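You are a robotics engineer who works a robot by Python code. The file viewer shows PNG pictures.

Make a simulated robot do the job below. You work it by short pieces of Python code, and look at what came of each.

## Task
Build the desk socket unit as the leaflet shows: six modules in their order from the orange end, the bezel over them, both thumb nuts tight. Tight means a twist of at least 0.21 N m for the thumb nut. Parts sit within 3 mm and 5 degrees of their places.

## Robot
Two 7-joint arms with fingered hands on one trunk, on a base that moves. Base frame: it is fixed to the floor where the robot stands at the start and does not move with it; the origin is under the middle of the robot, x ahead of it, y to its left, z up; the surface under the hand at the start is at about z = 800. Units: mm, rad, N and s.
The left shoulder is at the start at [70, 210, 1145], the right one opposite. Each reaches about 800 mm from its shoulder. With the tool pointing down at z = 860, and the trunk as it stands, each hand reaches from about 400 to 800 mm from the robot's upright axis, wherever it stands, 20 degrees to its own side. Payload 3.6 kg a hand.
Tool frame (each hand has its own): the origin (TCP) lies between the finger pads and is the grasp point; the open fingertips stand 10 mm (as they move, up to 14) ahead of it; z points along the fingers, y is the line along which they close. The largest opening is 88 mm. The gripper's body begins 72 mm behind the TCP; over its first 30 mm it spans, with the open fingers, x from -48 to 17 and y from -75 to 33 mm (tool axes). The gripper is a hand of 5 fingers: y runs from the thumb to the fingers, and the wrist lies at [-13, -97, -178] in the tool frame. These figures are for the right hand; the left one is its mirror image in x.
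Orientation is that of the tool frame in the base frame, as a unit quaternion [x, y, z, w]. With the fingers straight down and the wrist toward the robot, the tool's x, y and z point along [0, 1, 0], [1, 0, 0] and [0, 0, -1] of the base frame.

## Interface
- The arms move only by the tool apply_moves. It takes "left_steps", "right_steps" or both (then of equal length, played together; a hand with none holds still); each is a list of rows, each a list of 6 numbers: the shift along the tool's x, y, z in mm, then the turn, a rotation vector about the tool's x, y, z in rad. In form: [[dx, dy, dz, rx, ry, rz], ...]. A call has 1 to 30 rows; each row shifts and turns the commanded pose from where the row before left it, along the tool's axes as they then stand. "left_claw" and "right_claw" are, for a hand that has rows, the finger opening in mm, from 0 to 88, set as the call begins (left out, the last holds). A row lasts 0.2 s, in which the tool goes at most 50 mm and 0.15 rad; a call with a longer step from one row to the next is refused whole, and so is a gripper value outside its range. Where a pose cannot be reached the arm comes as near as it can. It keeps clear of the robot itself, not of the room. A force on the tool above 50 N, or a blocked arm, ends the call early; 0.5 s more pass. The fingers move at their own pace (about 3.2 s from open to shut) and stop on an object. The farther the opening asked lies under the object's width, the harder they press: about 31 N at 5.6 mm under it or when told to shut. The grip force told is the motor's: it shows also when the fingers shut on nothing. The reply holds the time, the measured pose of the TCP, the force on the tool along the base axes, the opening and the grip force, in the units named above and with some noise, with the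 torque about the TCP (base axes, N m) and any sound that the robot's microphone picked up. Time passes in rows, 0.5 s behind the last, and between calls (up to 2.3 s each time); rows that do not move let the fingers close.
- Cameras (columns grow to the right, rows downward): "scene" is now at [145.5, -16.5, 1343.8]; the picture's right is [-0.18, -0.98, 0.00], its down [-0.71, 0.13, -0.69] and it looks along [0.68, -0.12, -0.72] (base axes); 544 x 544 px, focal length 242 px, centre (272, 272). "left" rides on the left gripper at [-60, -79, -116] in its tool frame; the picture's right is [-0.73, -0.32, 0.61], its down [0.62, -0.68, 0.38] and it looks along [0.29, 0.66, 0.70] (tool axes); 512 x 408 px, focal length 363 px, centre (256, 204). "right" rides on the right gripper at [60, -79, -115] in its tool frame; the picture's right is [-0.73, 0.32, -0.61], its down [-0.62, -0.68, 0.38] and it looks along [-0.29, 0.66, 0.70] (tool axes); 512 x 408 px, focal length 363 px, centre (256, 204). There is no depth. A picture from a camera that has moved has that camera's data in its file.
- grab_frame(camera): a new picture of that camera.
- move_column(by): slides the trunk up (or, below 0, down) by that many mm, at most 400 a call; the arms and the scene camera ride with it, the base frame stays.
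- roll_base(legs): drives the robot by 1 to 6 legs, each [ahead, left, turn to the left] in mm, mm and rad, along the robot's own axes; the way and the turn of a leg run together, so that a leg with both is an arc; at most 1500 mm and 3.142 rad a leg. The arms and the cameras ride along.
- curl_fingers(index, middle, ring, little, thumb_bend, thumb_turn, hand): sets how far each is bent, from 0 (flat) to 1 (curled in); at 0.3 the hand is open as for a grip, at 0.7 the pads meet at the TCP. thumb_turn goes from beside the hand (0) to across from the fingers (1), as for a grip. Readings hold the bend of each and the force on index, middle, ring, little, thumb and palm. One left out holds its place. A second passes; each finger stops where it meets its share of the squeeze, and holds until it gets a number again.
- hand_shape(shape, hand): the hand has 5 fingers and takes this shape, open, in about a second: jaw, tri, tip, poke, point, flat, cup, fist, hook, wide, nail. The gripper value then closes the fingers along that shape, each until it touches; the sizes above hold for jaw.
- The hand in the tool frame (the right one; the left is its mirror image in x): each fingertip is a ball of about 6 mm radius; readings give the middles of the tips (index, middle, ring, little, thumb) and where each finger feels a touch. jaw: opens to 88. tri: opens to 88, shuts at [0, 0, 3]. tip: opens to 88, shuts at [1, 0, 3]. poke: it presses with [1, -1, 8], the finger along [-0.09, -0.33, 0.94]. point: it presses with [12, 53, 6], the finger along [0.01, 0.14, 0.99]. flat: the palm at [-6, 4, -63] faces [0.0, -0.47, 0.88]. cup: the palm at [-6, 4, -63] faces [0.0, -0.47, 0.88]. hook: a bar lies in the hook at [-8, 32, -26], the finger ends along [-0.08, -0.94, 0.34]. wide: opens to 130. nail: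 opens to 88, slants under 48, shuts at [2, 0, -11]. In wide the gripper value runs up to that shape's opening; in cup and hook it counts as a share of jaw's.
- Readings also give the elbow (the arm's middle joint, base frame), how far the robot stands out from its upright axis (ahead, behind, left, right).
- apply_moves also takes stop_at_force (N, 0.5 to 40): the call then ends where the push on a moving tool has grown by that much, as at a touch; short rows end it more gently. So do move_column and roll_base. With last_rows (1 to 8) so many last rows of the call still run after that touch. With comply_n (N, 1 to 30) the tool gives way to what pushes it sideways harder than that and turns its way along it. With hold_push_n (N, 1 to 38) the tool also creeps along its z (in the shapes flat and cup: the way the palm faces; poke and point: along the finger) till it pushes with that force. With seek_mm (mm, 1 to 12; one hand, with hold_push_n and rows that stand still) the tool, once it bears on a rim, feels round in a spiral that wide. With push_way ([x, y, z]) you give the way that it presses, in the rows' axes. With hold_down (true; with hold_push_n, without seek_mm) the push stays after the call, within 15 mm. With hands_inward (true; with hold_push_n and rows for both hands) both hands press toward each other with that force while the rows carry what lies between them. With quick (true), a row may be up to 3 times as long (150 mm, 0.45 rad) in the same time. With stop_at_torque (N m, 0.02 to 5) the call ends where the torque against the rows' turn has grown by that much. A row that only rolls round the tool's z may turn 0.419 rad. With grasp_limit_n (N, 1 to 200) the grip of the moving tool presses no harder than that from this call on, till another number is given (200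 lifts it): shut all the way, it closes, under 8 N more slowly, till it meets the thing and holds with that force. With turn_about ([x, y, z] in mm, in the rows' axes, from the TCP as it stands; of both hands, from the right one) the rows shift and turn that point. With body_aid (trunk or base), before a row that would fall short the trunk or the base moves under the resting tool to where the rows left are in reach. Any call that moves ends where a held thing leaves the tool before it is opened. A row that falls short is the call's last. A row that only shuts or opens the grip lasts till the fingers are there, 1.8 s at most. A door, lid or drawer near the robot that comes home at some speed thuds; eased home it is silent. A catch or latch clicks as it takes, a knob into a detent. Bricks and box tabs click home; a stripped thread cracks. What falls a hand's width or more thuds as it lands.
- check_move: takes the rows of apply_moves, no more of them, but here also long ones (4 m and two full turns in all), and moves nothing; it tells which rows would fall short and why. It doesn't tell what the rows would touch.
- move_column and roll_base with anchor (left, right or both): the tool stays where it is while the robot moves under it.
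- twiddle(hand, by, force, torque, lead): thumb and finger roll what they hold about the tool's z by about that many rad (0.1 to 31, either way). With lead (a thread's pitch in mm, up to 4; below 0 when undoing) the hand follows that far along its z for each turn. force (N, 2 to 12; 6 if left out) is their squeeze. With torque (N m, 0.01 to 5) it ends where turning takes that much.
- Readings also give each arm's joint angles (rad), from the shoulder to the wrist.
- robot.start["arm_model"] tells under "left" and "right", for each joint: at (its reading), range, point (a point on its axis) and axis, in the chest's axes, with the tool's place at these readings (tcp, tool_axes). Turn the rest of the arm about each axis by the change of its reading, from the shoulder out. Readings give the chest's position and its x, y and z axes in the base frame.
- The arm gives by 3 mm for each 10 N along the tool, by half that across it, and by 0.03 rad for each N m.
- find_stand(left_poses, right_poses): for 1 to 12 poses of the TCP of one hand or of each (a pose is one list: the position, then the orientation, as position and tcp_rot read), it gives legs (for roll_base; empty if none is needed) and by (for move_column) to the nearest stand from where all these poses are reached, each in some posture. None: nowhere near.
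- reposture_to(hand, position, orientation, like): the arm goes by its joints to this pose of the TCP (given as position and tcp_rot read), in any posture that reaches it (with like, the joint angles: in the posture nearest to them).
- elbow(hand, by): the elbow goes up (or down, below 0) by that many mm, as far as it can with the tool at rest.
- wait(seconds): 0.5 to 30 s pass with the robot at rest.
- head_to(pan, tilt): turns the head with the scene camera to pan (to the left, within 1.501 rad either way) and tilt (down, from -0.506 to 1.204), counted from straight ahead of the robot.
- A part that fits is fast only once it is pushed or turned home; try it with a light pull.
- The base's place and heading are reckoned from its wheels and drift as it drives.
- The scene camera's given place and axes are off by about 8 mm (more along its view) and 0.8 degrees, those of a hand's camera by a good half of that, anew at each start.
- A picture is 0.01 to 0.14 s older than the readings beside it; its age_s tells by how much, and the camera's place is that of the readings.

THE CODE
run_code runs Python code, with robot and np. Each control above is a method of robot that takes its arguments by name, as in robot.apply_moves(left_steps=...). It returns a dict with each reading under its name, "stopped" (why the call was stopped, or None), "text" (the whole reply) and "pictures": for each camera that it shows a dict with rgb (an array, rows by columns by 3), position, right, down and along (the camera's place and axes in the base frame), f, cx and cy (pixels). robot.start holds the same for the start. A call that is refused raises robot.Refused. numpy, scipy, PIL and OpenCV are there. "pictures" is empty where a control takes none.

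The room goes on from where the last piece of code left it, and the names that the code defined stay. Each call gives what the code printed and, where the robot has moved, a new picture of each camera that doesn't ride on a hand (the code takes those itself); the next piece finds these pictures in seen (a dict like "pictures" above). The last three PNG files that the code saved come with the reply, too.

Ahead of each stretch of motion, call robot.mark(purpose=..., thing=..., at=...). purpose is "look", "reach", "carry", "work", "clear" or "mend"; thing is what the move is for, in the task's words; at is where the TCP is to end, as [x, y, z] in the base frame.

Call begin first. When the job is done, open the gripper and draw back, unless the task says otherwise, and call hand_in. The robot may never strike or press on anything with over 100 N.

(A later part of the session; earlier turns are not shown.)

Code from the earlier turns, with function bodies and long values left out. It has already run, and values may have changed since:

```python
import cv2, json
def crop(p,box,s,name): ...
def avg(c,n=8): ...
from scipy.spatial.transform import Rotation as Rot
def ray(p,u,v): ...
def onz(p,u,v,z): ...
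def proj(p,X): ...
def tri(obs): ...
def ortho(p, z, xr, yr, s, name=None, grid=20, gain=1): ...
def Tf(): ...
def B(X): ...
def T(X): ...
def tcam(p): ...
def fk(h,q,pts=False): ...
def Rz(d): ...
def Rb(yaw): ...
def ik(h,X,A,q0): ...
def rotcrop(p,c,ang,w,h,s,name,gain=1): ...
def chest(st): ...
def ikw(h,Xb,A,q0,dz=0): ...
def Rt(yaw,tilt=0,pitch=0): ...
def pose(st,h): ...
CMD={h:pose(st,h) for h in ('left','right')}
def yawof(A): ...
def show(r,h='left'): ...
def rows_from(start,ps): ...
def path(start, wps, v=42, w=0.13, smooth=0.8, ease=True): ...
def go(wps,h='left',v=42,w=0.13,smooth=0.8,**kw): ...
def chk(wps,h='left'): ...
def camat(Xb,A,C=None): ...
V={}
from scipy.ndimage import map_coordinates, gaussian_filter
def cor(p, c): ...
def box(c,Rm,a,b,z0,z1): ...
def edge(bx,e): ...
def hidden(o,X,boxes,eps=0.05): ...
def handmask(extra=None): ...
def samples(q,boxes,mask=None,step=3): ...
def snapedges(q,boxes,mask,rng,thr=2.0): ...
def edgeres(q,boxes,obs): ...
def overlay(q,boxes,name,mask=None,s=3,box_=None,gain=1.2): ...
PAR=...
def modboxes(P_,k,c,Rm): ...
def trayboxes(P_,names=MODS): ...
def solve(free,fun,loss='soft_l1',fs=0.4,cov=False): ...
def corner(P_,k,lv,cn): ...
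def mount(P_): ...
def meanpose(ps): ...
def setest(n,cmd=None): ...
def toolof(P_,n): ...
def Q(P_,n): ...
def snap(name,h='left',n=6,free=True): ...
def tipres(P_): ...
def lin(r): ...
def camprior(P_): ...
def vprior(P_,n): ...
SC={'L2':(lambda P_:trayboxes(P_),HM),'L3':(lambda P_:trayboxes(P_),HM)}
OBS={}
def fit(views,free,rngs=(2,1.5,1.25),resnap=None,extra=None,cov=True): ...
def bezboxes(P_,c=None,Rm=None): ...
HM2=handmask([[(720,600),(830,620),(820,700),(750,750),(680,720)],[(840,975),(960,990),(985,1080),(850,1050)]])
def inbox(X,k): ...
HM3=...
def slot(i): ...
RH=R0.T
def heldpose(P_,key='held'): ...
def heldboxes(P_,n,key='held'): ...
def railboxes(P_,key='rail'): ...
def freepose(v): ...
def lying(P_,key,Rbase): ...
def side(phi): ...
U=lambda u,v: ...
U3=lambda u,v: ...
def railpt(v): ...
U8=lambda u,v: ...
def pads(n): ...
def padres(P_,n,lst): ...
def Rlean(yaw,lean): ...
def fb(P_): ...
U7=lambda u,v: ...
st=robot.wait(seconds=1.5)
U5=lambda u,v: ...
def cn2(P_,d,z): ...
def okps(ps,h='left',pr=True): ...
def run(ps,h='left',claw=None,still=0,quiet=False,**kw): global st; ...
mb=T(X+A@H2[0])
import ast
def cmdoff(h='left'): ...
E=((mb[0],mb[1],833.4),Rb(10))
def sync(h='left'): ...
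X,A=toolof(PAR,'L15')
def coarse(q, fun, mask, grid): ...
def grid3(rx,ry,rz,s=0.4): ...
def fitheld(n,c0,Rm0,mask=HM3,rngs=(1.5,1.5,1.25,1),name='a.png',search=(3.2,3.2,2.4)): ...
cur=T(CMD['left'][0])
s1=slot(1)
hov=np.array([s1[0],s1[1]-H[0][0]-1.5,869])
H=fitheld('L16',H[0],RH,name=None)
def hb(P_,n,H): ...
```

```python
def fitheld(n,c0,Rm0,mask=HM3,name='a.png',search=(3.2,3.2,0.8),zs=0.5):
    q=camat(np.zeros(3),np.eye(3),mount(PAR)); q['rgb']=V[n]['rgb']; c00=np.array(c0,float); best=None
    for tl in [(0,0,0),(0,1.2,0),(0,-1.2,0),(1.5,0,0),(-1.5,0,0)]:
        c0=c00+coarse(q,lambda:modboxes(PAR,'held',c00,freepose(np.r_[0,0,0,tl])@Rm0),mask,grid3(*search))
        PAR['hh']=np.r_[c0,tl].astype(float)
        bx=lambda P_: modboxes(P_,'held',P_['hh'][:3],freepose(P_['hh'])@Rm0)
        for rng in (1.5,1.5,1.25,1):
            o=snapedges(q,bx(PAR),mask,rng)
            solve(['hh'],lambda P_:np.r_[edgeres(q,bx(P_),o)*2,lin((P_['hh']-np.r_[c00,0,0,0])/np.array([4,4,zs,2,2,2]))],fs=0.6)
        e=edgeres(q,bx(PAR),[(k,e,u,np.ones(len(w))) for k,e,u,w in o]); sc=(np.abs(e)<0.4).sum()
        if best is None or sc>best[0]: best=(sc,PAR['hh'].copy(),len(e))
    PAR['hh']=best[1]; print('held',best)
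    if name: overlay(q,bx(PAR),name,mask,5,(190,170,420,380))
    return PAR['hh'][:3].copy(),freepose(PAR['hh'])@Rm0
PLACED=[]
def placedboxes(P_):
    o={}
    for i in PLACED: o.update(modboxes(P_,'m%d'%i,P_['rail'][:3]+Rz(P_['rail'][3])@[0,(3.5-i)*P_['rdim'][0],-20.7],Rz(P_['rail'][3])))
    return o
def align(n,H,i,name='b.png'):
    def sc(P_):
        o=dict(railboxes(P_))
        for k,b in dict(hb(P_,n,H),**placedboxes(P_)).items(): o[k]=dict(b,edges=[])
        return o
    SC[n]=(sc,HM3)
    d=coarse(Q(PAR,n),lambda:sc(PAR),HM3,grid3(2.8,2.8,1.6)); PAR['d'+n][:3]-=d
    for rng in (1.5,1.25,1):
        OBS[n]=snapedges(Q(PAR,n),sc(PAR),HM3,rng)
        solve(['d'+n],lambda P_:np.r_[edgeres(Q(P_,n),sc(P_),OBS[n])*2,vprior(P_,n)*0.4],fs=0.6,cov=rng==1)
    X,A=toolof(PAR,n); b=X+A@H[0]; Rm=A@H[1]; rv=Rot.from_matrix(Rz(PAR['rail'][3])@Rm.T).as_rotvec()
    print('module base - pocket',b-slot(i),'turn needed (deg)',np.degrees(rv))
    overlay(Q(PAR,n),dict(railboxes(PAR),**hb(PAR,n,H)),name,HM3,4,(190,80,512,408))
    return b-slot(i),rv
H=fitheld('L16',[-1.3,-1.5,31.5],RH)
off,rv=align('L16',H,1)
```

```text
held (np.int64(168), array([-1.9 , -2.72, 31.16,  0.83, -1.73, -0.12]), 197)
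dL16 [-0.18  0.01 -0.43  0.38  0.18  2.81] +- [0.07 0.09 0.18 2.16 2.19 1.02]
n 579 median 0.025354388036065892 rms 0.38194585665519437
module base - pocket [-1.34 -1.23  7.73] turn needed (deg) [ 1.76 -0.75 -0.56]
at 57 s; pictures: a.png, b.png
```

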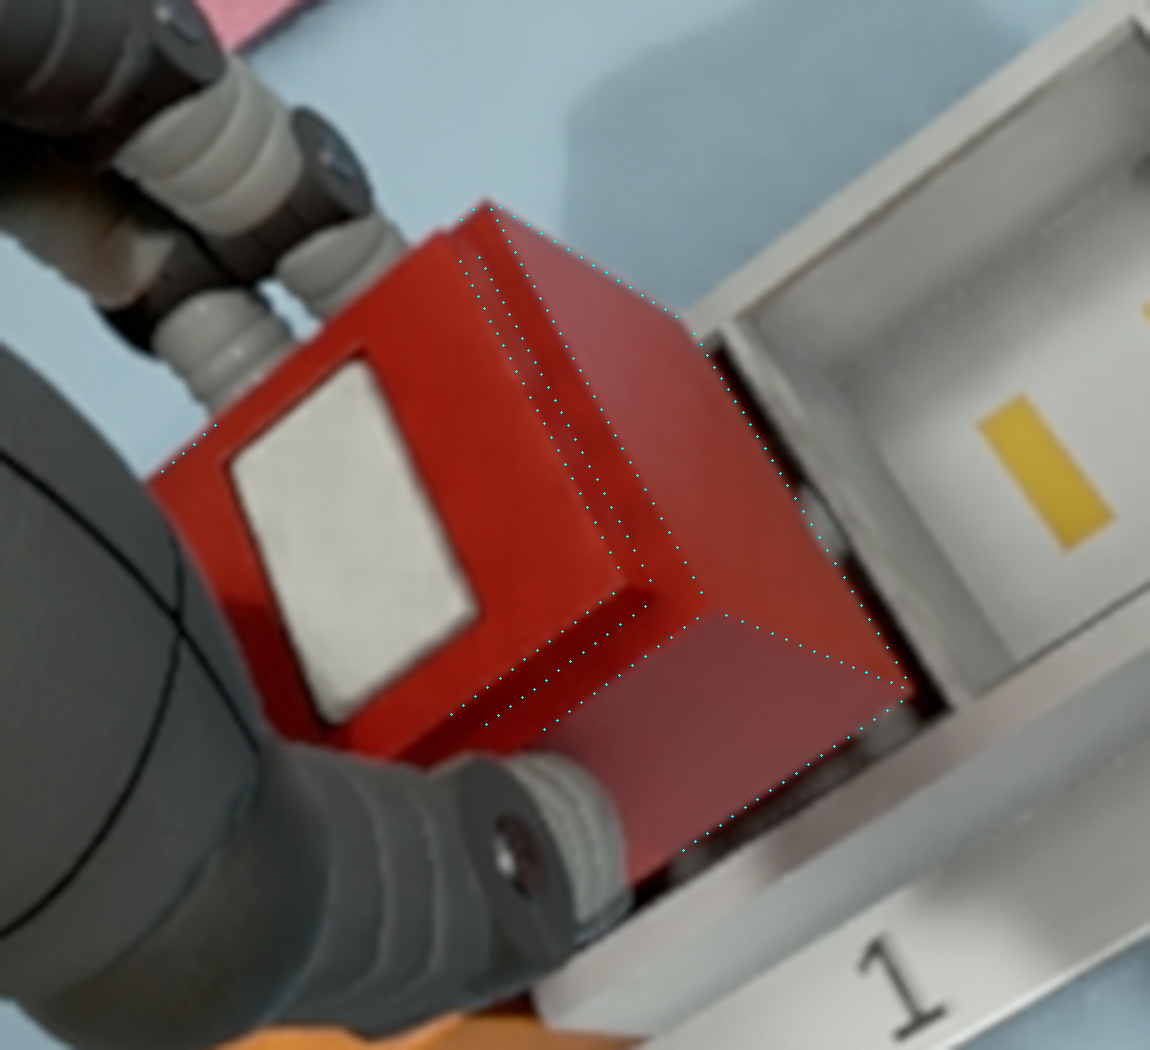

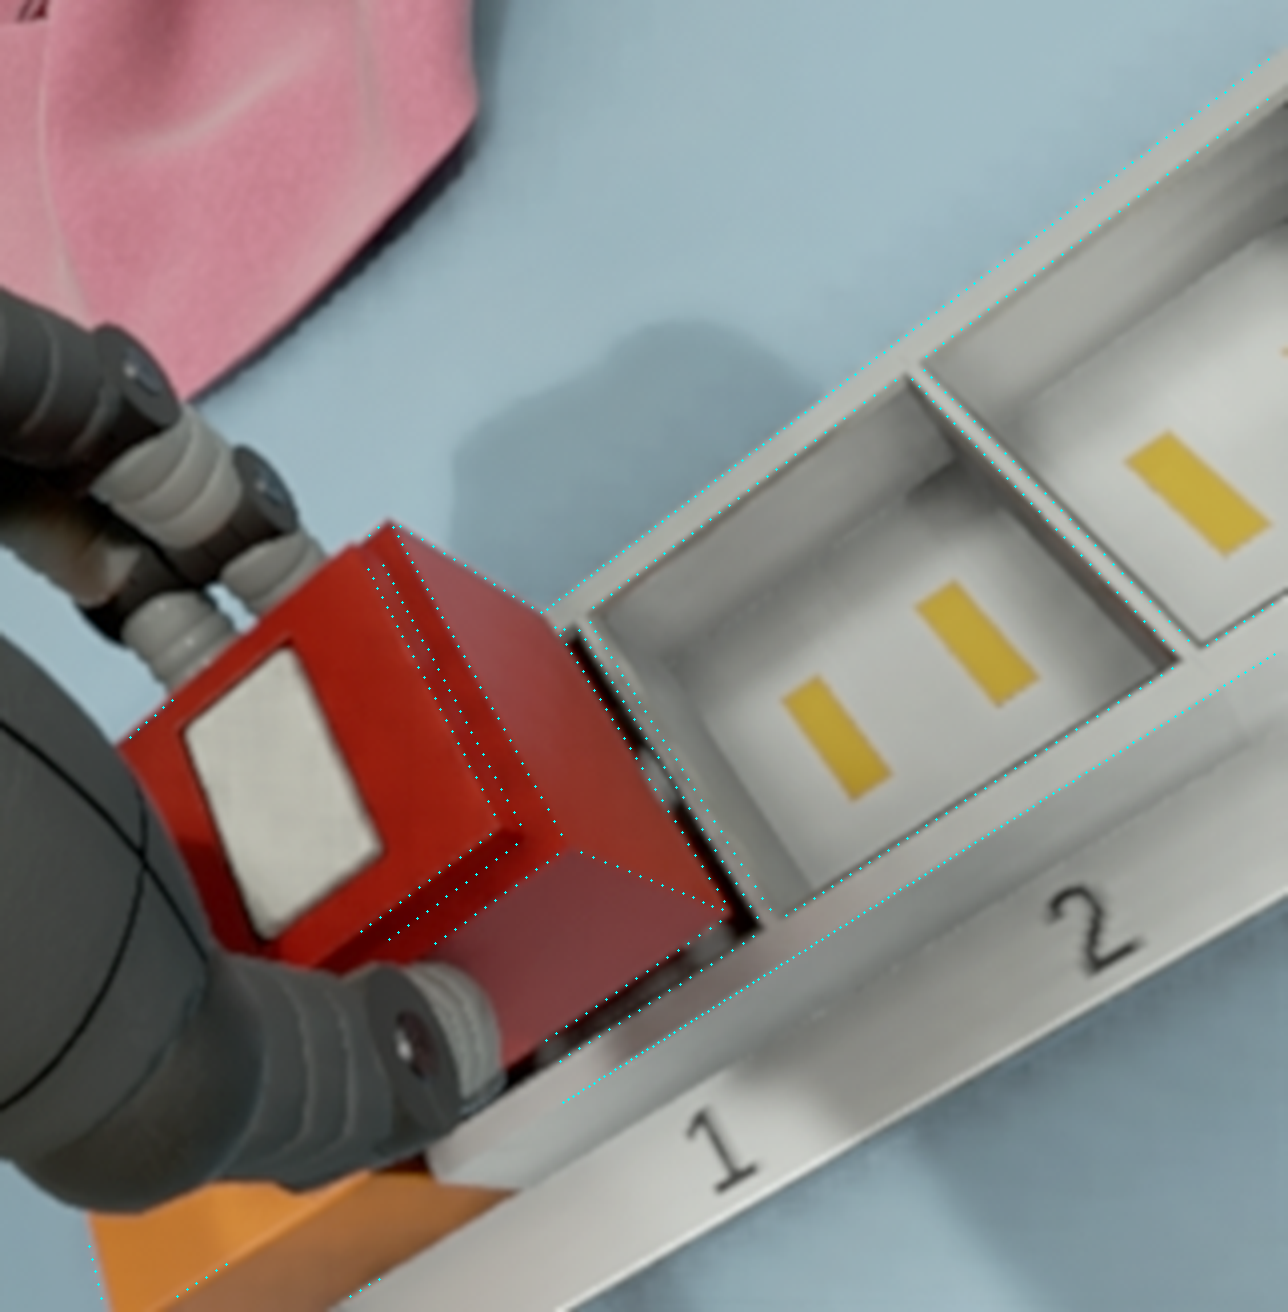

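```python
def insert(H,off,rv,depth=-22.5,f=5):
    X,A=CMD['left']; A2=Rot.from_rotvec(B(rv)).as_matrix()@A
    p=T(X+A@H[0]-A2@H[0])-[off[0],off[1],0]
    return go([(p+[0,0,-min(3,max(off[2]-4,0))],A2),(p+[0,0,depth-off[2]],A2)],v=4,w=0.02,smooth=0.4,stop_at_force=f)
r=insert(H,off,rv)
snap('L17',free=False); H=fitheld('L17',H[0],H[1],zs=2,name=None); off,rv=align('L17',H,1)
```

```text
t 59.0 stop stopped in row 7 (left hand): the force on the tool changed by as much as was asked; the commanded pose now lies on the row's line, as far along as the tool got | pos [620.29 581.31 856.8 ] ypr [-0.37 -0.64  1.93] cmd [620.29 581.31 856.8 ] | F [-0.15  0.69 -0.8 ] M [-0.02  0.03 -0.03] gap 35.7 grip 10.2 [4.5, 5.2, 0.0, 0.1, 9.9, 0.0]
   > left_touch: [[-7.5, 18.2, 2.9], [6.8, 18.8, 3.3], -, -, [0.0, -23.3, 2.0]]
   > left joints allow a turn about the tool's z of: [0.0, -1.222]
   > stopped in row 7 (left hand): the force on the tool changed by as much as was asked; the commanded pose now lies on the row's line, as far along as the tool got
held (np.int64(171), array([-2.94, -1.86, 31.69, -0.51, -1.77, -0.17]), 199)
dL17 [-0.38  0.77  0.99  2.59  0.5   2.94] +- [0.06 0.06 0.15 1.94 1.87 1.  ]
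n 603 median 0.17037357832891464 rms 0.395134955900539
module base - pocket [-0.11 -0.59 -3.4 ] turn needed (deg) [ 1.5   0.32 -0.08]
at 59 s; pictures: scene, b.png
```

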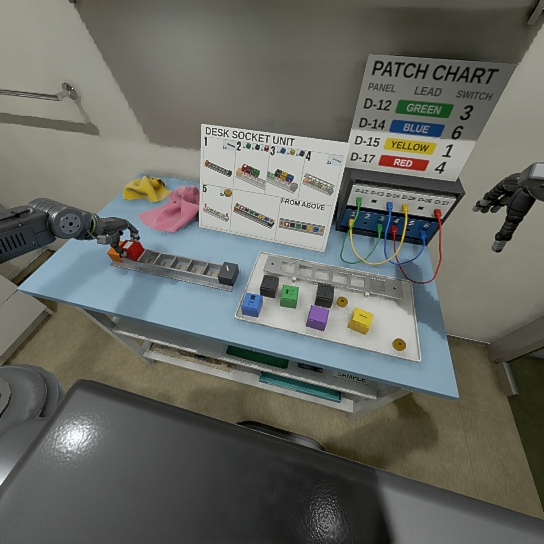

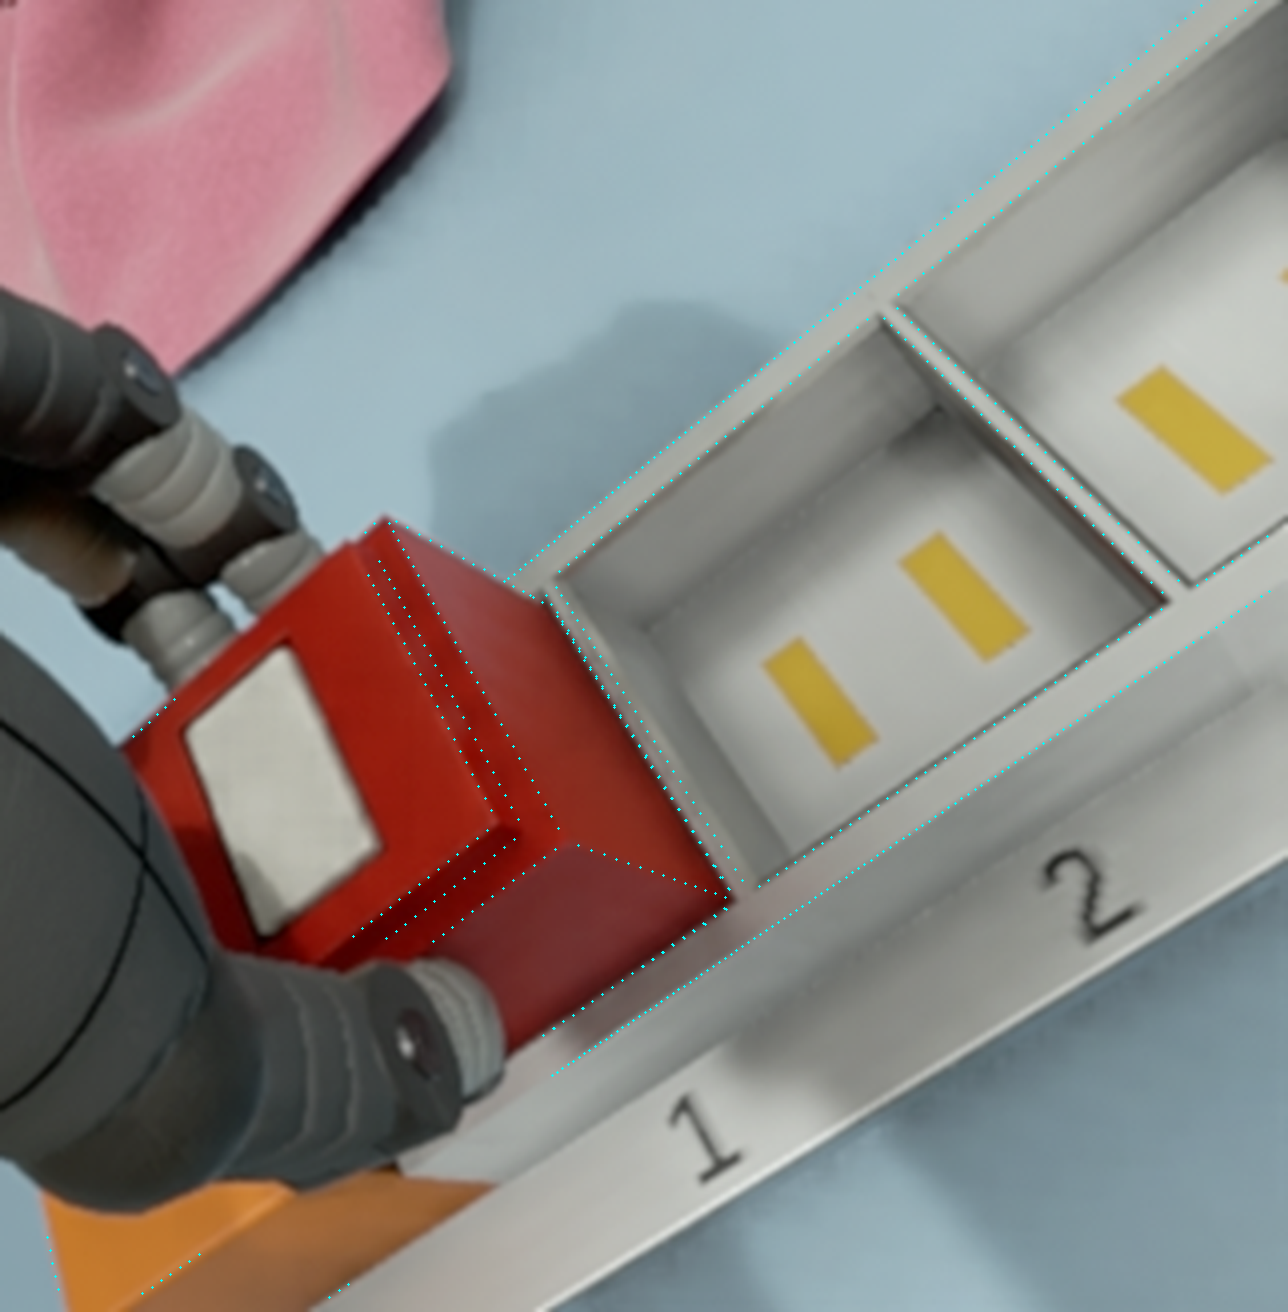

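```python
robot.mark(purpose="work",thing="press red module home in pocket 1",at=list(B(slot(1)+[0,0,10])))
print(sync())
cur=T(CMD['left'][0]); A=CMD['left'][1]
r=go([(cur+[0,0,-20],A)],v=4,stop_at_force=12)
snap('L18',free=False); H1=fitheld('L18',[-1.9,-2.5,31.2],RH,zs=2,name=None); off,rv=align('L18',H1,1)
```

```text
[-0.8  -0.12  1.06]
t 60.8 stop None | pos [619.44 582.17 840.9 ] ypr [-0.22 -0.71  2.02] cmd [619.48 581.19 837.86] | F [-0.48 -2.2   4.8 ] M [-0.03  0.08  0.01] gap 35.5 grip 10.0 [4.2, 5.9, 0.0, 0.0, 10.5, 0.0]
   > left_touch: [[-6.2, 18.8, 3.3], [7.4, 18.7, 2.5], -, -, [-0.5, -23.1, 2.7]]
   > left joints allow a turn about the tool's z of: [0.0, 0.0]
held (np.int64(114), array([-1.34, -2.38, 28.58, -0.54,  0.29, -0.12]), 159)
dL18 [0.11 0.09 0.03 3.25 0.99 3.09] +- [0.05 0.03 0.1  1.47 1.56 0.87]
n 622 median 0.23438695030418563 rms 0.44769523449715537
module base - pocket [ -0.33   0.76 -17.46] turn needed (deg) [-2.37  1.2  -0.05]
at 61 s; pictures: scene, b.png
```

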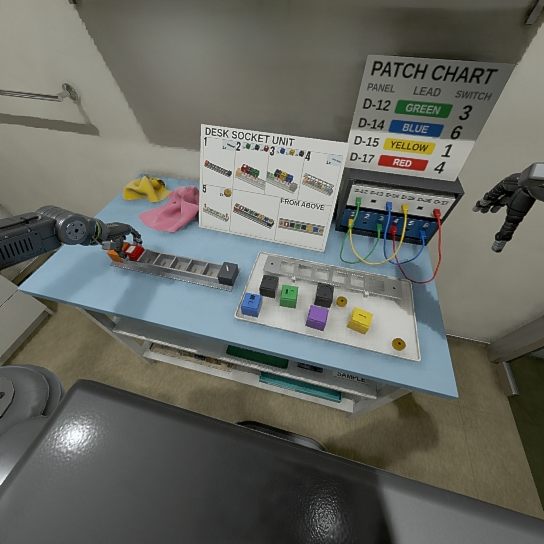

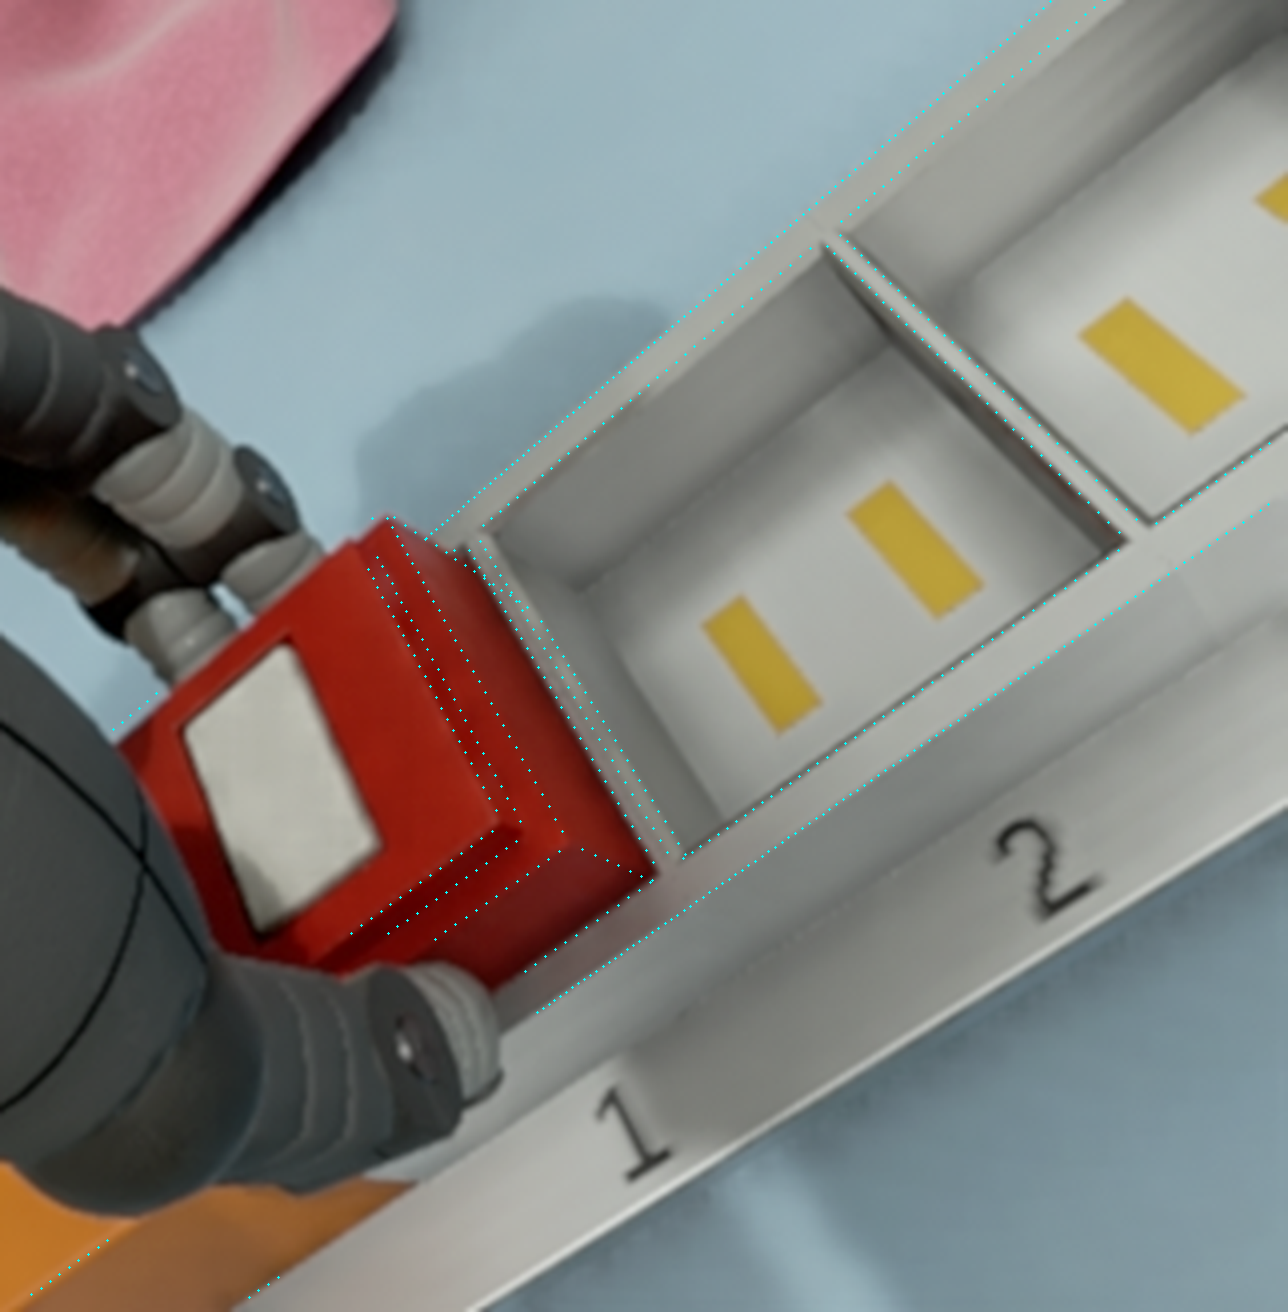

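```python
r=run([],still=5,hold_push_n=14,grasp_limit_n=13,claw=0)
snap('L19',free=False); off,rv=align('L19',(np.array([-1.9,-2.7,31.2]),freepose(np.r_[0,0,0,0.83,-1.73,-0.12])@RH),1)
```

```text
t 62.0 stop None | pos [620.27 580.77 839.7 ] ypr [-0.31 -0.99  1.83] cmd [620.27 580.77 839.7 ] | F [-0.81 -1.57 13.4 ] M [-0.06  0.04  0.05] gap 36.3 grip 13.3 [9.6, 7.4, 0.0, 0.0, 14.3, 0.0]
   > left_mean force: [-0.72, -1.31, 9.33]
   > left_touch: [[-7.8, 20.3, 4.9], [6.7, 19.1, 2.8], -, -, [-0.2, -23.2, 2.6]]
   > right_mean force: [-0.18, -0.03, 0.01]
   > left joints allow a turn about the tool's z of: [0.0, 0.0]
dL19 [-0.18  0.77  0.01  4.99  1.6   4.17] +- [0.05 0.03 0.1  1.43 1.53 0.86]
n 626 median 0.2781863762876011 rms 0.44072846713976954
module base - pocket [ -0.3   -0.13 -21.07] turn needed (deg) [-0.35  0.08 -0.06]
at 62 s; pictures: scene, b.png
```

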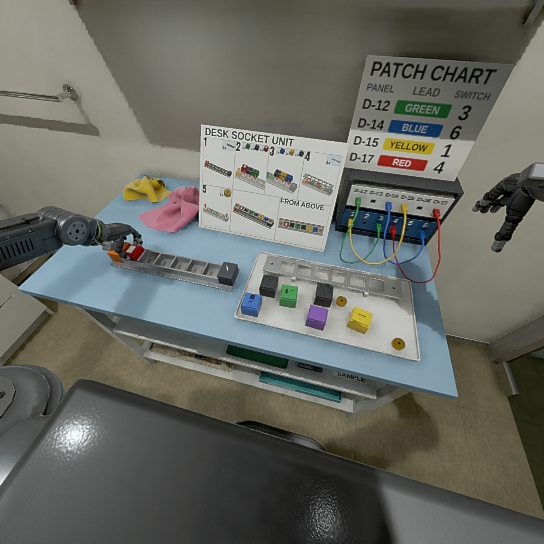

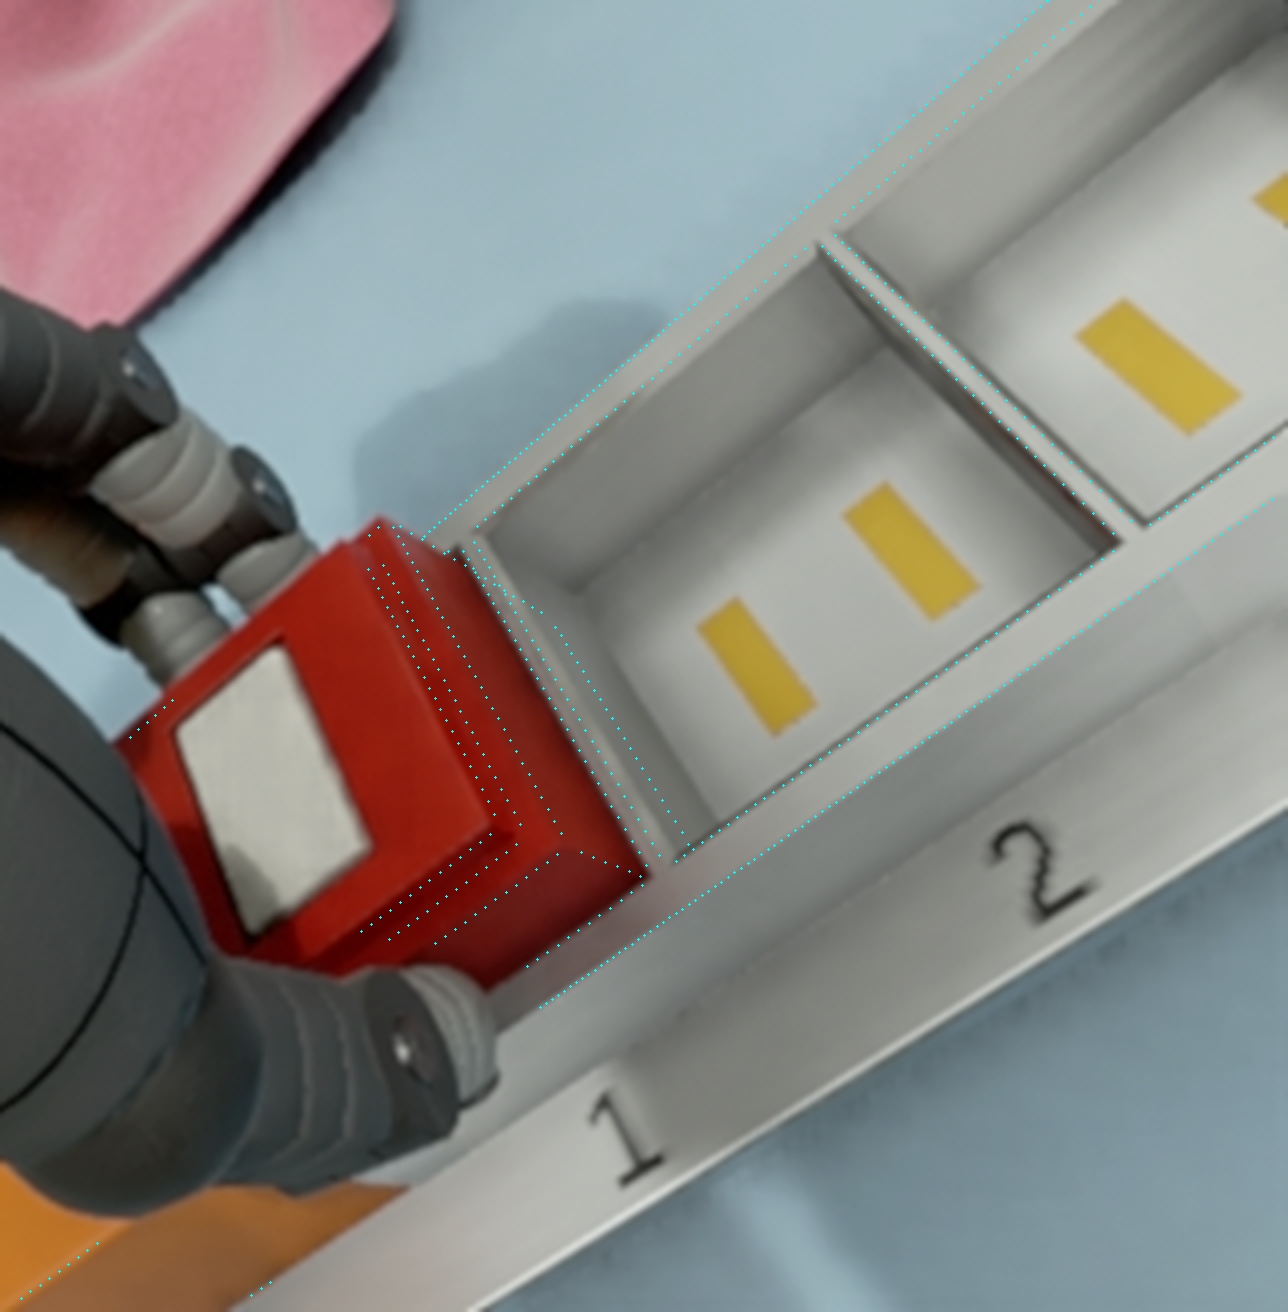

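```python
robot.mark(purpose="work",thing="light pull on red module",at=list(B(slot(1)+[0,0,14])))
print(sync()); cur=T(CMD['left'][0]); A=CMD['left'][1]; print(cur)
r=go([((cur[0],cur[1],843.8),A)],v=3,still=2)
snap('L20',free=False); off,rv=align('L20',(np.array([-1.9,-2.7,31.2]),freepose(np.r_[0,0,0,0.83,-1.73,-0.12])@RH),1)
```

```text
[-0.08  1.72 -6.62]
[620.19 582.49 833.08]
t 63.4 stop None | pos [619.32 583.09 842.8 ] ypr [-0.37 -0.58  1.83] cmd [620.19 582.49 843.8 ] | F [-0.24 -2.85 -2.1 ] M [-0.04 -0.04 -0.01] gap 35.8 grip 13.7 [5.8, 6.8, 0.0, 0.0, 12.6, 0.0]
   > left_mean force: [-0.83, -2.56, -1.94]
   > left_touch: [[-6.4, 18.5, 1.8], [7.5, 19.2, 3.4], -, -, [0.5, -22.4, 2.2]]
   > right_mean force: [-0.11, -0.53, -0.11]
   > left joints allow a turn about the tool's z of: [0.0, 0.0]
dL20 [ 0.22 -0.23 -0.05 -0.69  0.19  1.23] +- [0.06 0.03 0.12 1.57 1.55 0.91]
n 609 median 0.05221571891981706 rms 0.3591921599042327
module base - pocket [ -0.6    0.59 -18.29] turn needed (deg) [-0.   -0.22  0.14]
at 63 s; pictures: scene, b.png
```

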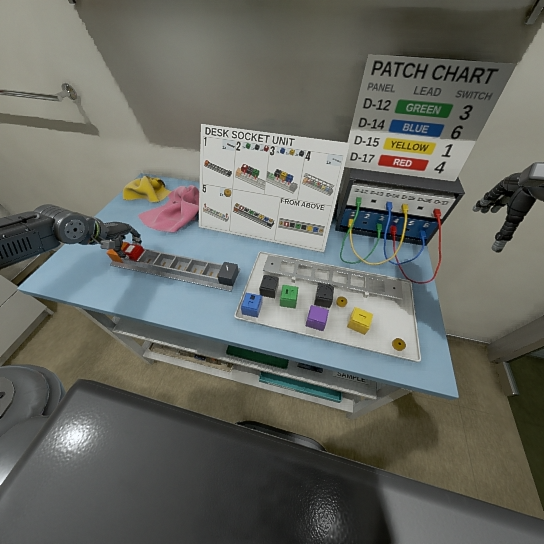

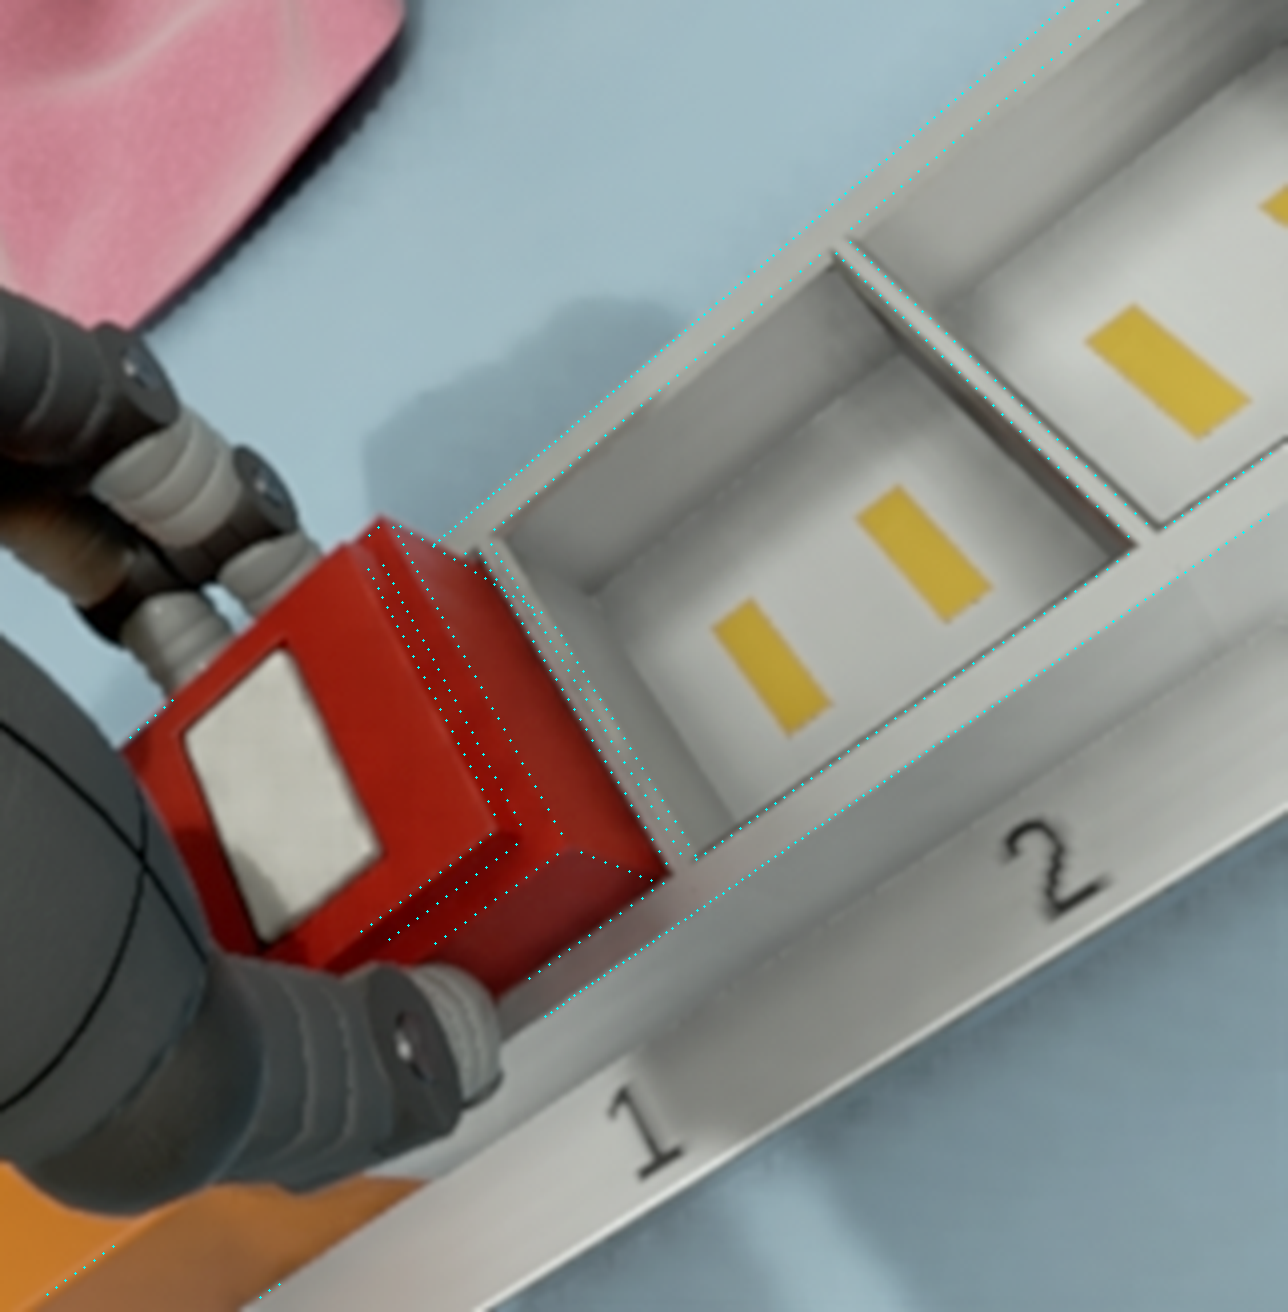

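```python
robot.mark(purpose="work",thing="press red module home in pocket 1",at=list(B(slot(1)+[0,0,10])))
cur=T(CMD['left'][0]); A=CMD['left'][1]
r=run([(B(cur+[-0.3,-1.5,-3]),A)],still=7,hold_push_n=28,grasp_limit_n=18,claw=0)
snap('L21',free=False); HH=(np.array([-1.9,-2.7,31.2]),freepose(np.r_[0,0,0,0.83,-1.73,-0.12])@RH); off,rv=align('L21',HH,1,'a.png')
print(sync()); cur=T(CMD['left'][0]); A=CMD['left'][1]
robot.mark(purpose="work",thing="light pull on red module",at=list(B(slot(1)+[0,0,14])))
r=go([((cur[0],cur[1],844.),A)],v=4,still=2)
snap('L22',free=False); off,rv=align('L22',HH,1)
```

```text
t 65.2 stop None | pos [620.06 580.48 839.1 ] ypr [-0.07 -1.5   1.75] cmd [620.06 580.48 839.1 ] | F [-1.19  1.8  26.8 ] M [-0.07 -0.09  0.06] gap 34.0 grip 17.7 [20.5, 8.9, 0.0, 0.1, 21.1, 0.1]
   > left_mean force: [-0.41, 1.01, 22.73]
   > left_touch: [[-9.7, 20.7, 7.2], [7.9, 19.1, 3.4], -, -, [1.8, -24.7, 3.3]]
   > right_mean force: [0.04, -0.04, -0.16]
   > left joints allow a turn about the tool's z of: [0.0, 0.0]
dL21 [ 0.09  0.68 -0.    1.28 -1.06  1.58] +- [0.06 0.03 0.11 1.39 1.43 0.87]
n 602 median 0.08508147082917247 rms 0.3749175602867856
module base - pocket [  0.26  -0.45 -21.83] turn needed (deg) [-0.09  0.76 -0.12]
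[  0.4    1.64 -14.  ]
t 66.9 stop None | pos [619.66 581.29 843.  ] ypr [-0.54 -0.7   2.02] cmd [620.46 582.12 844.  ] | F [-0.6  -1.28 -0.8 ] M [-0.04 -0.03 -0.01] gap 32.5 grip 17.8 [8.7, 8.4, 0.0, 0.1, 17.3, 0.1]
   > left_mean force: [-0.43, -1.35, -0.39]
   > left_touch: [[-8.2, 19.9, 3.3], [7.3, 18.6, 3.1], -, -, [-0.6, -22.5, 1.1]]
   > right_mean force: [-0.46, -0.1, 0.28]
   > left joints allow a turn about the tool's z of: [0.0, 0.0]
dL22 [ 0.3   1.08  0.56 -0.35 -0.2   1.49] +- [0.06 0.03 0.12 1.6  1.56 0.92]
n 608 median 0.09928879908860792 rms 0.3801588114161468
module base - pocket [ -0.6    0.57 -17.21] turn needed (deg) [-0.25 -0.08  0.29]
at 67 s; pictures: scene, a.png, b.png
```

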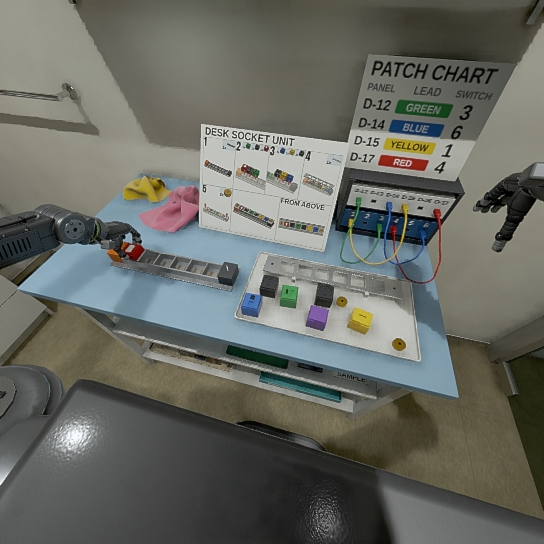

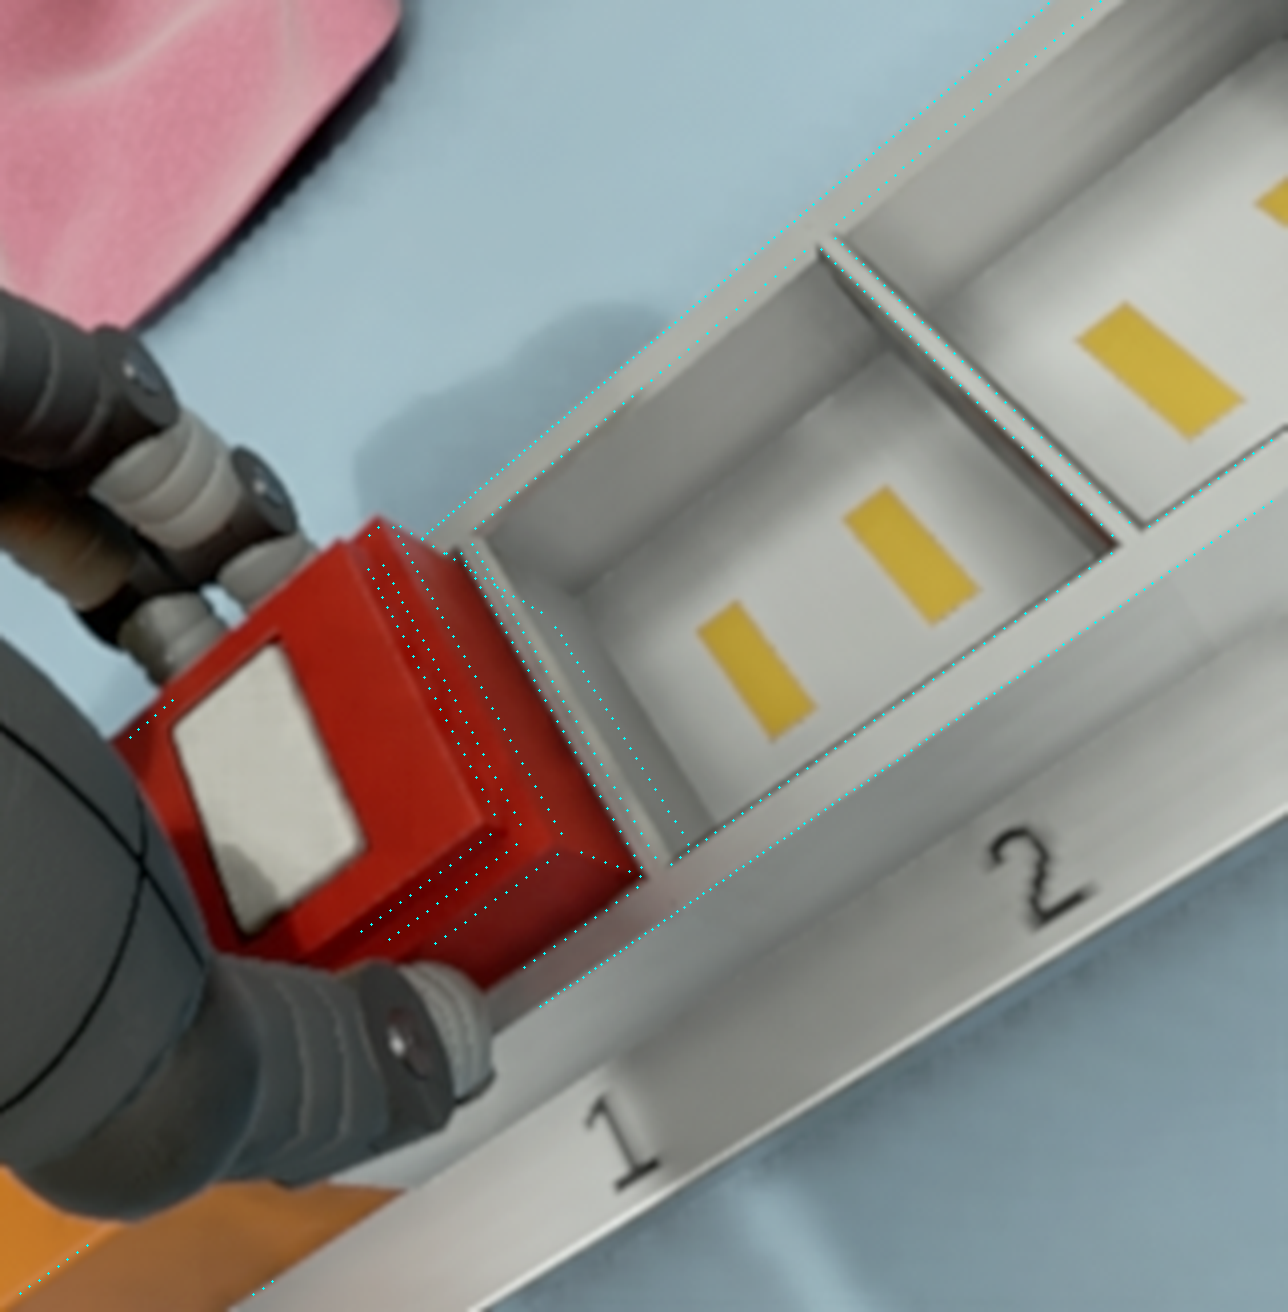

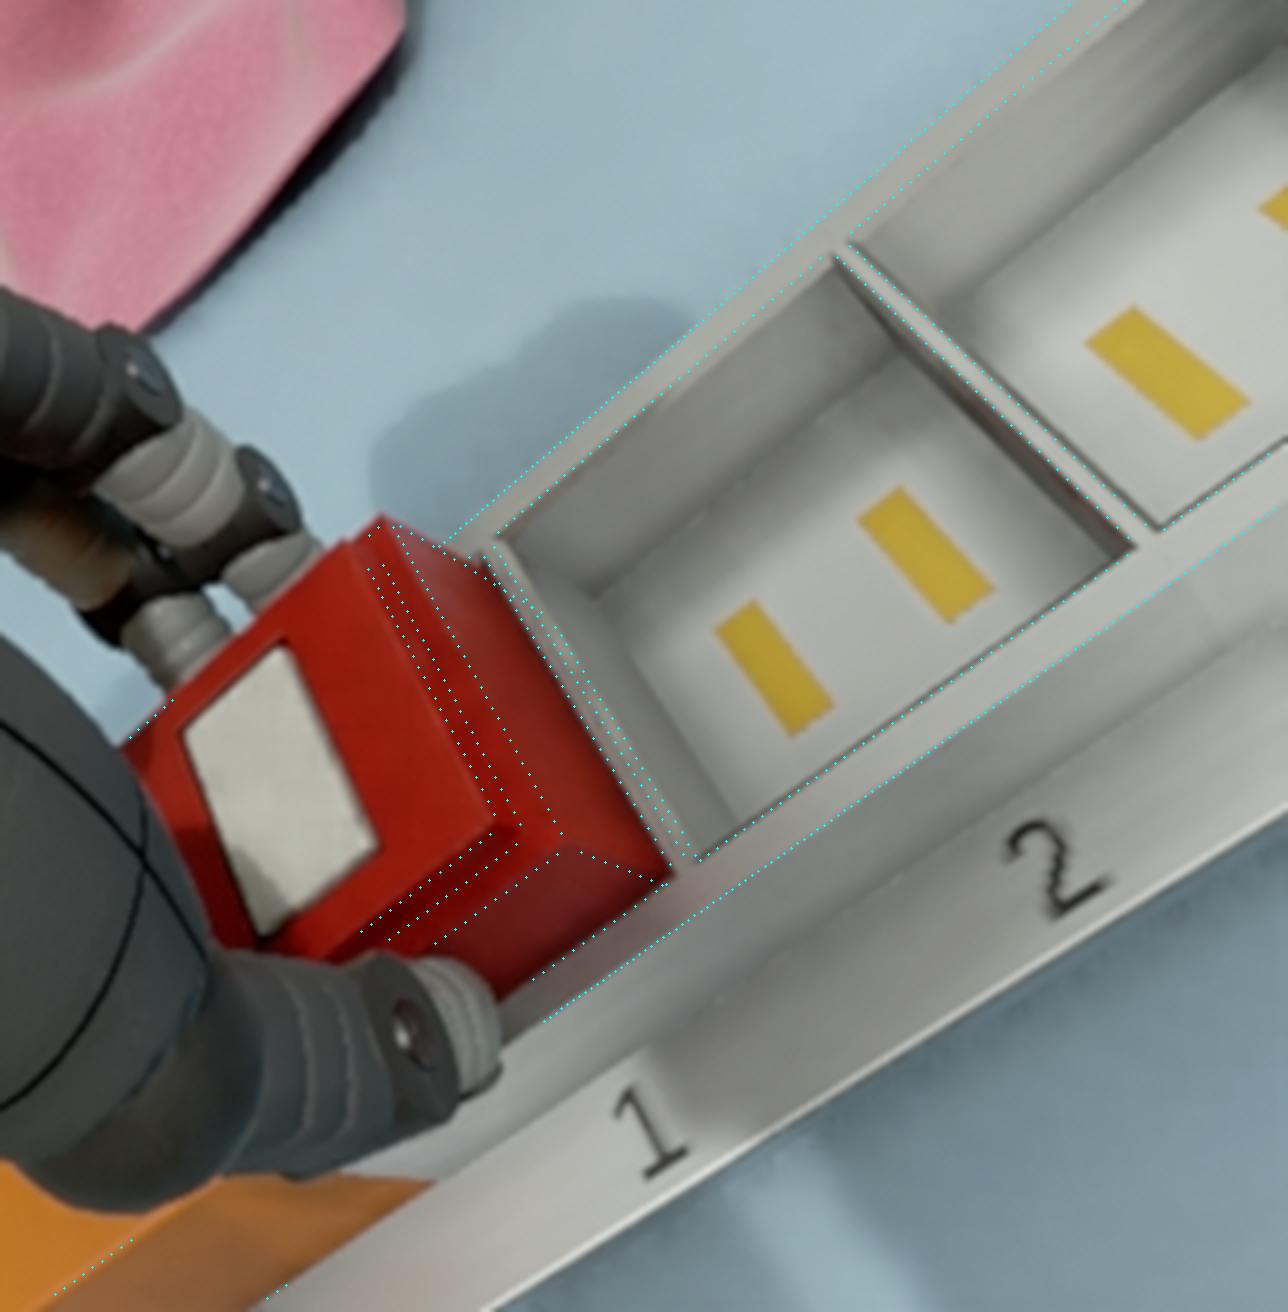

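```python
cur=T(CMD['left'][0]); A=CMD['left'][1]
robot.mark(purpose="carry",thing="red module, seat in pocket 1",at=list(B([cur[0],cur[1]-0.7,839.5])))
r=go([((cur[0]-0.3,cur[1]-0.7,839.5),A)],v=4)
robot.mark(purpose="clear",thing="red module",at=list(B([cur[0],cur[1],875])))
r=run([],claw=52,still=1)
G=np.array([616.5,172.6,836.4]); yw=95
cur=T(CMD['left'][0])
for lean in (0,-6):
    ps=path(CMD['left'],[(cur+[0,0,38],A),((618,540,890),Rb(6)),((617,215,890),Rlean(88,lean)),(G+[0,0,30],Rlean(yw,lean))],smooth=0.6)
    okps(ps+path(ps[-1],[(G,Rlean(yw,lean))],v=15))
snap('L23',free=False); PLACED=[1]
overlay(Q(PAR,'L23'),dict(railboxes(PAR),**placedboxes(PAR)),'a.png',HM2,4,(190,130,450,408))
```

```text
t 67.7 stop None | pos [618.83 582.69 839.9 ] ypr [-0.54 -0.7   2.02] cmd [620.16 581.42 839.5 ] | F [0.32 0.86 2.5 ] M [-0.    0.04  0.01] gap 32.4 grip 18.3 [8.8, 9.2, 0.1, 0.1, 17.7, 0.0]
   > left_touch: [[-7.8, 18.0, 2.8], [8.1, 18.8, 2.8], -, -, [-0.2, -22.9, 2.9]]
   > left joints allow a turn about the tool's z of: [0.0, 0.0]
t 69.3 stop None | pos [619.27 581.47 838.7 ] ypr [-0.54 -0.7   2.02] cmd [620.16 581.42 839.5 ] | F [ 1.14  0.95 -1.5 ] M [ 0.02 -0.    0.03] gap 53.0 grip 0.0 [0.0, 0.1, 0.0, 0.1, 0.1, 0.1]
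   > left_mean force: [0.42, 0.03, 0.72]
   > right_mean force: [-0.04, -0.06, 0.33]
   > left joints allow a turn about the tool's z of: [0.0, 0.0]
20 every row is in reach
20 every row is in reach
at 69 s; pictures: scene, a.png
```

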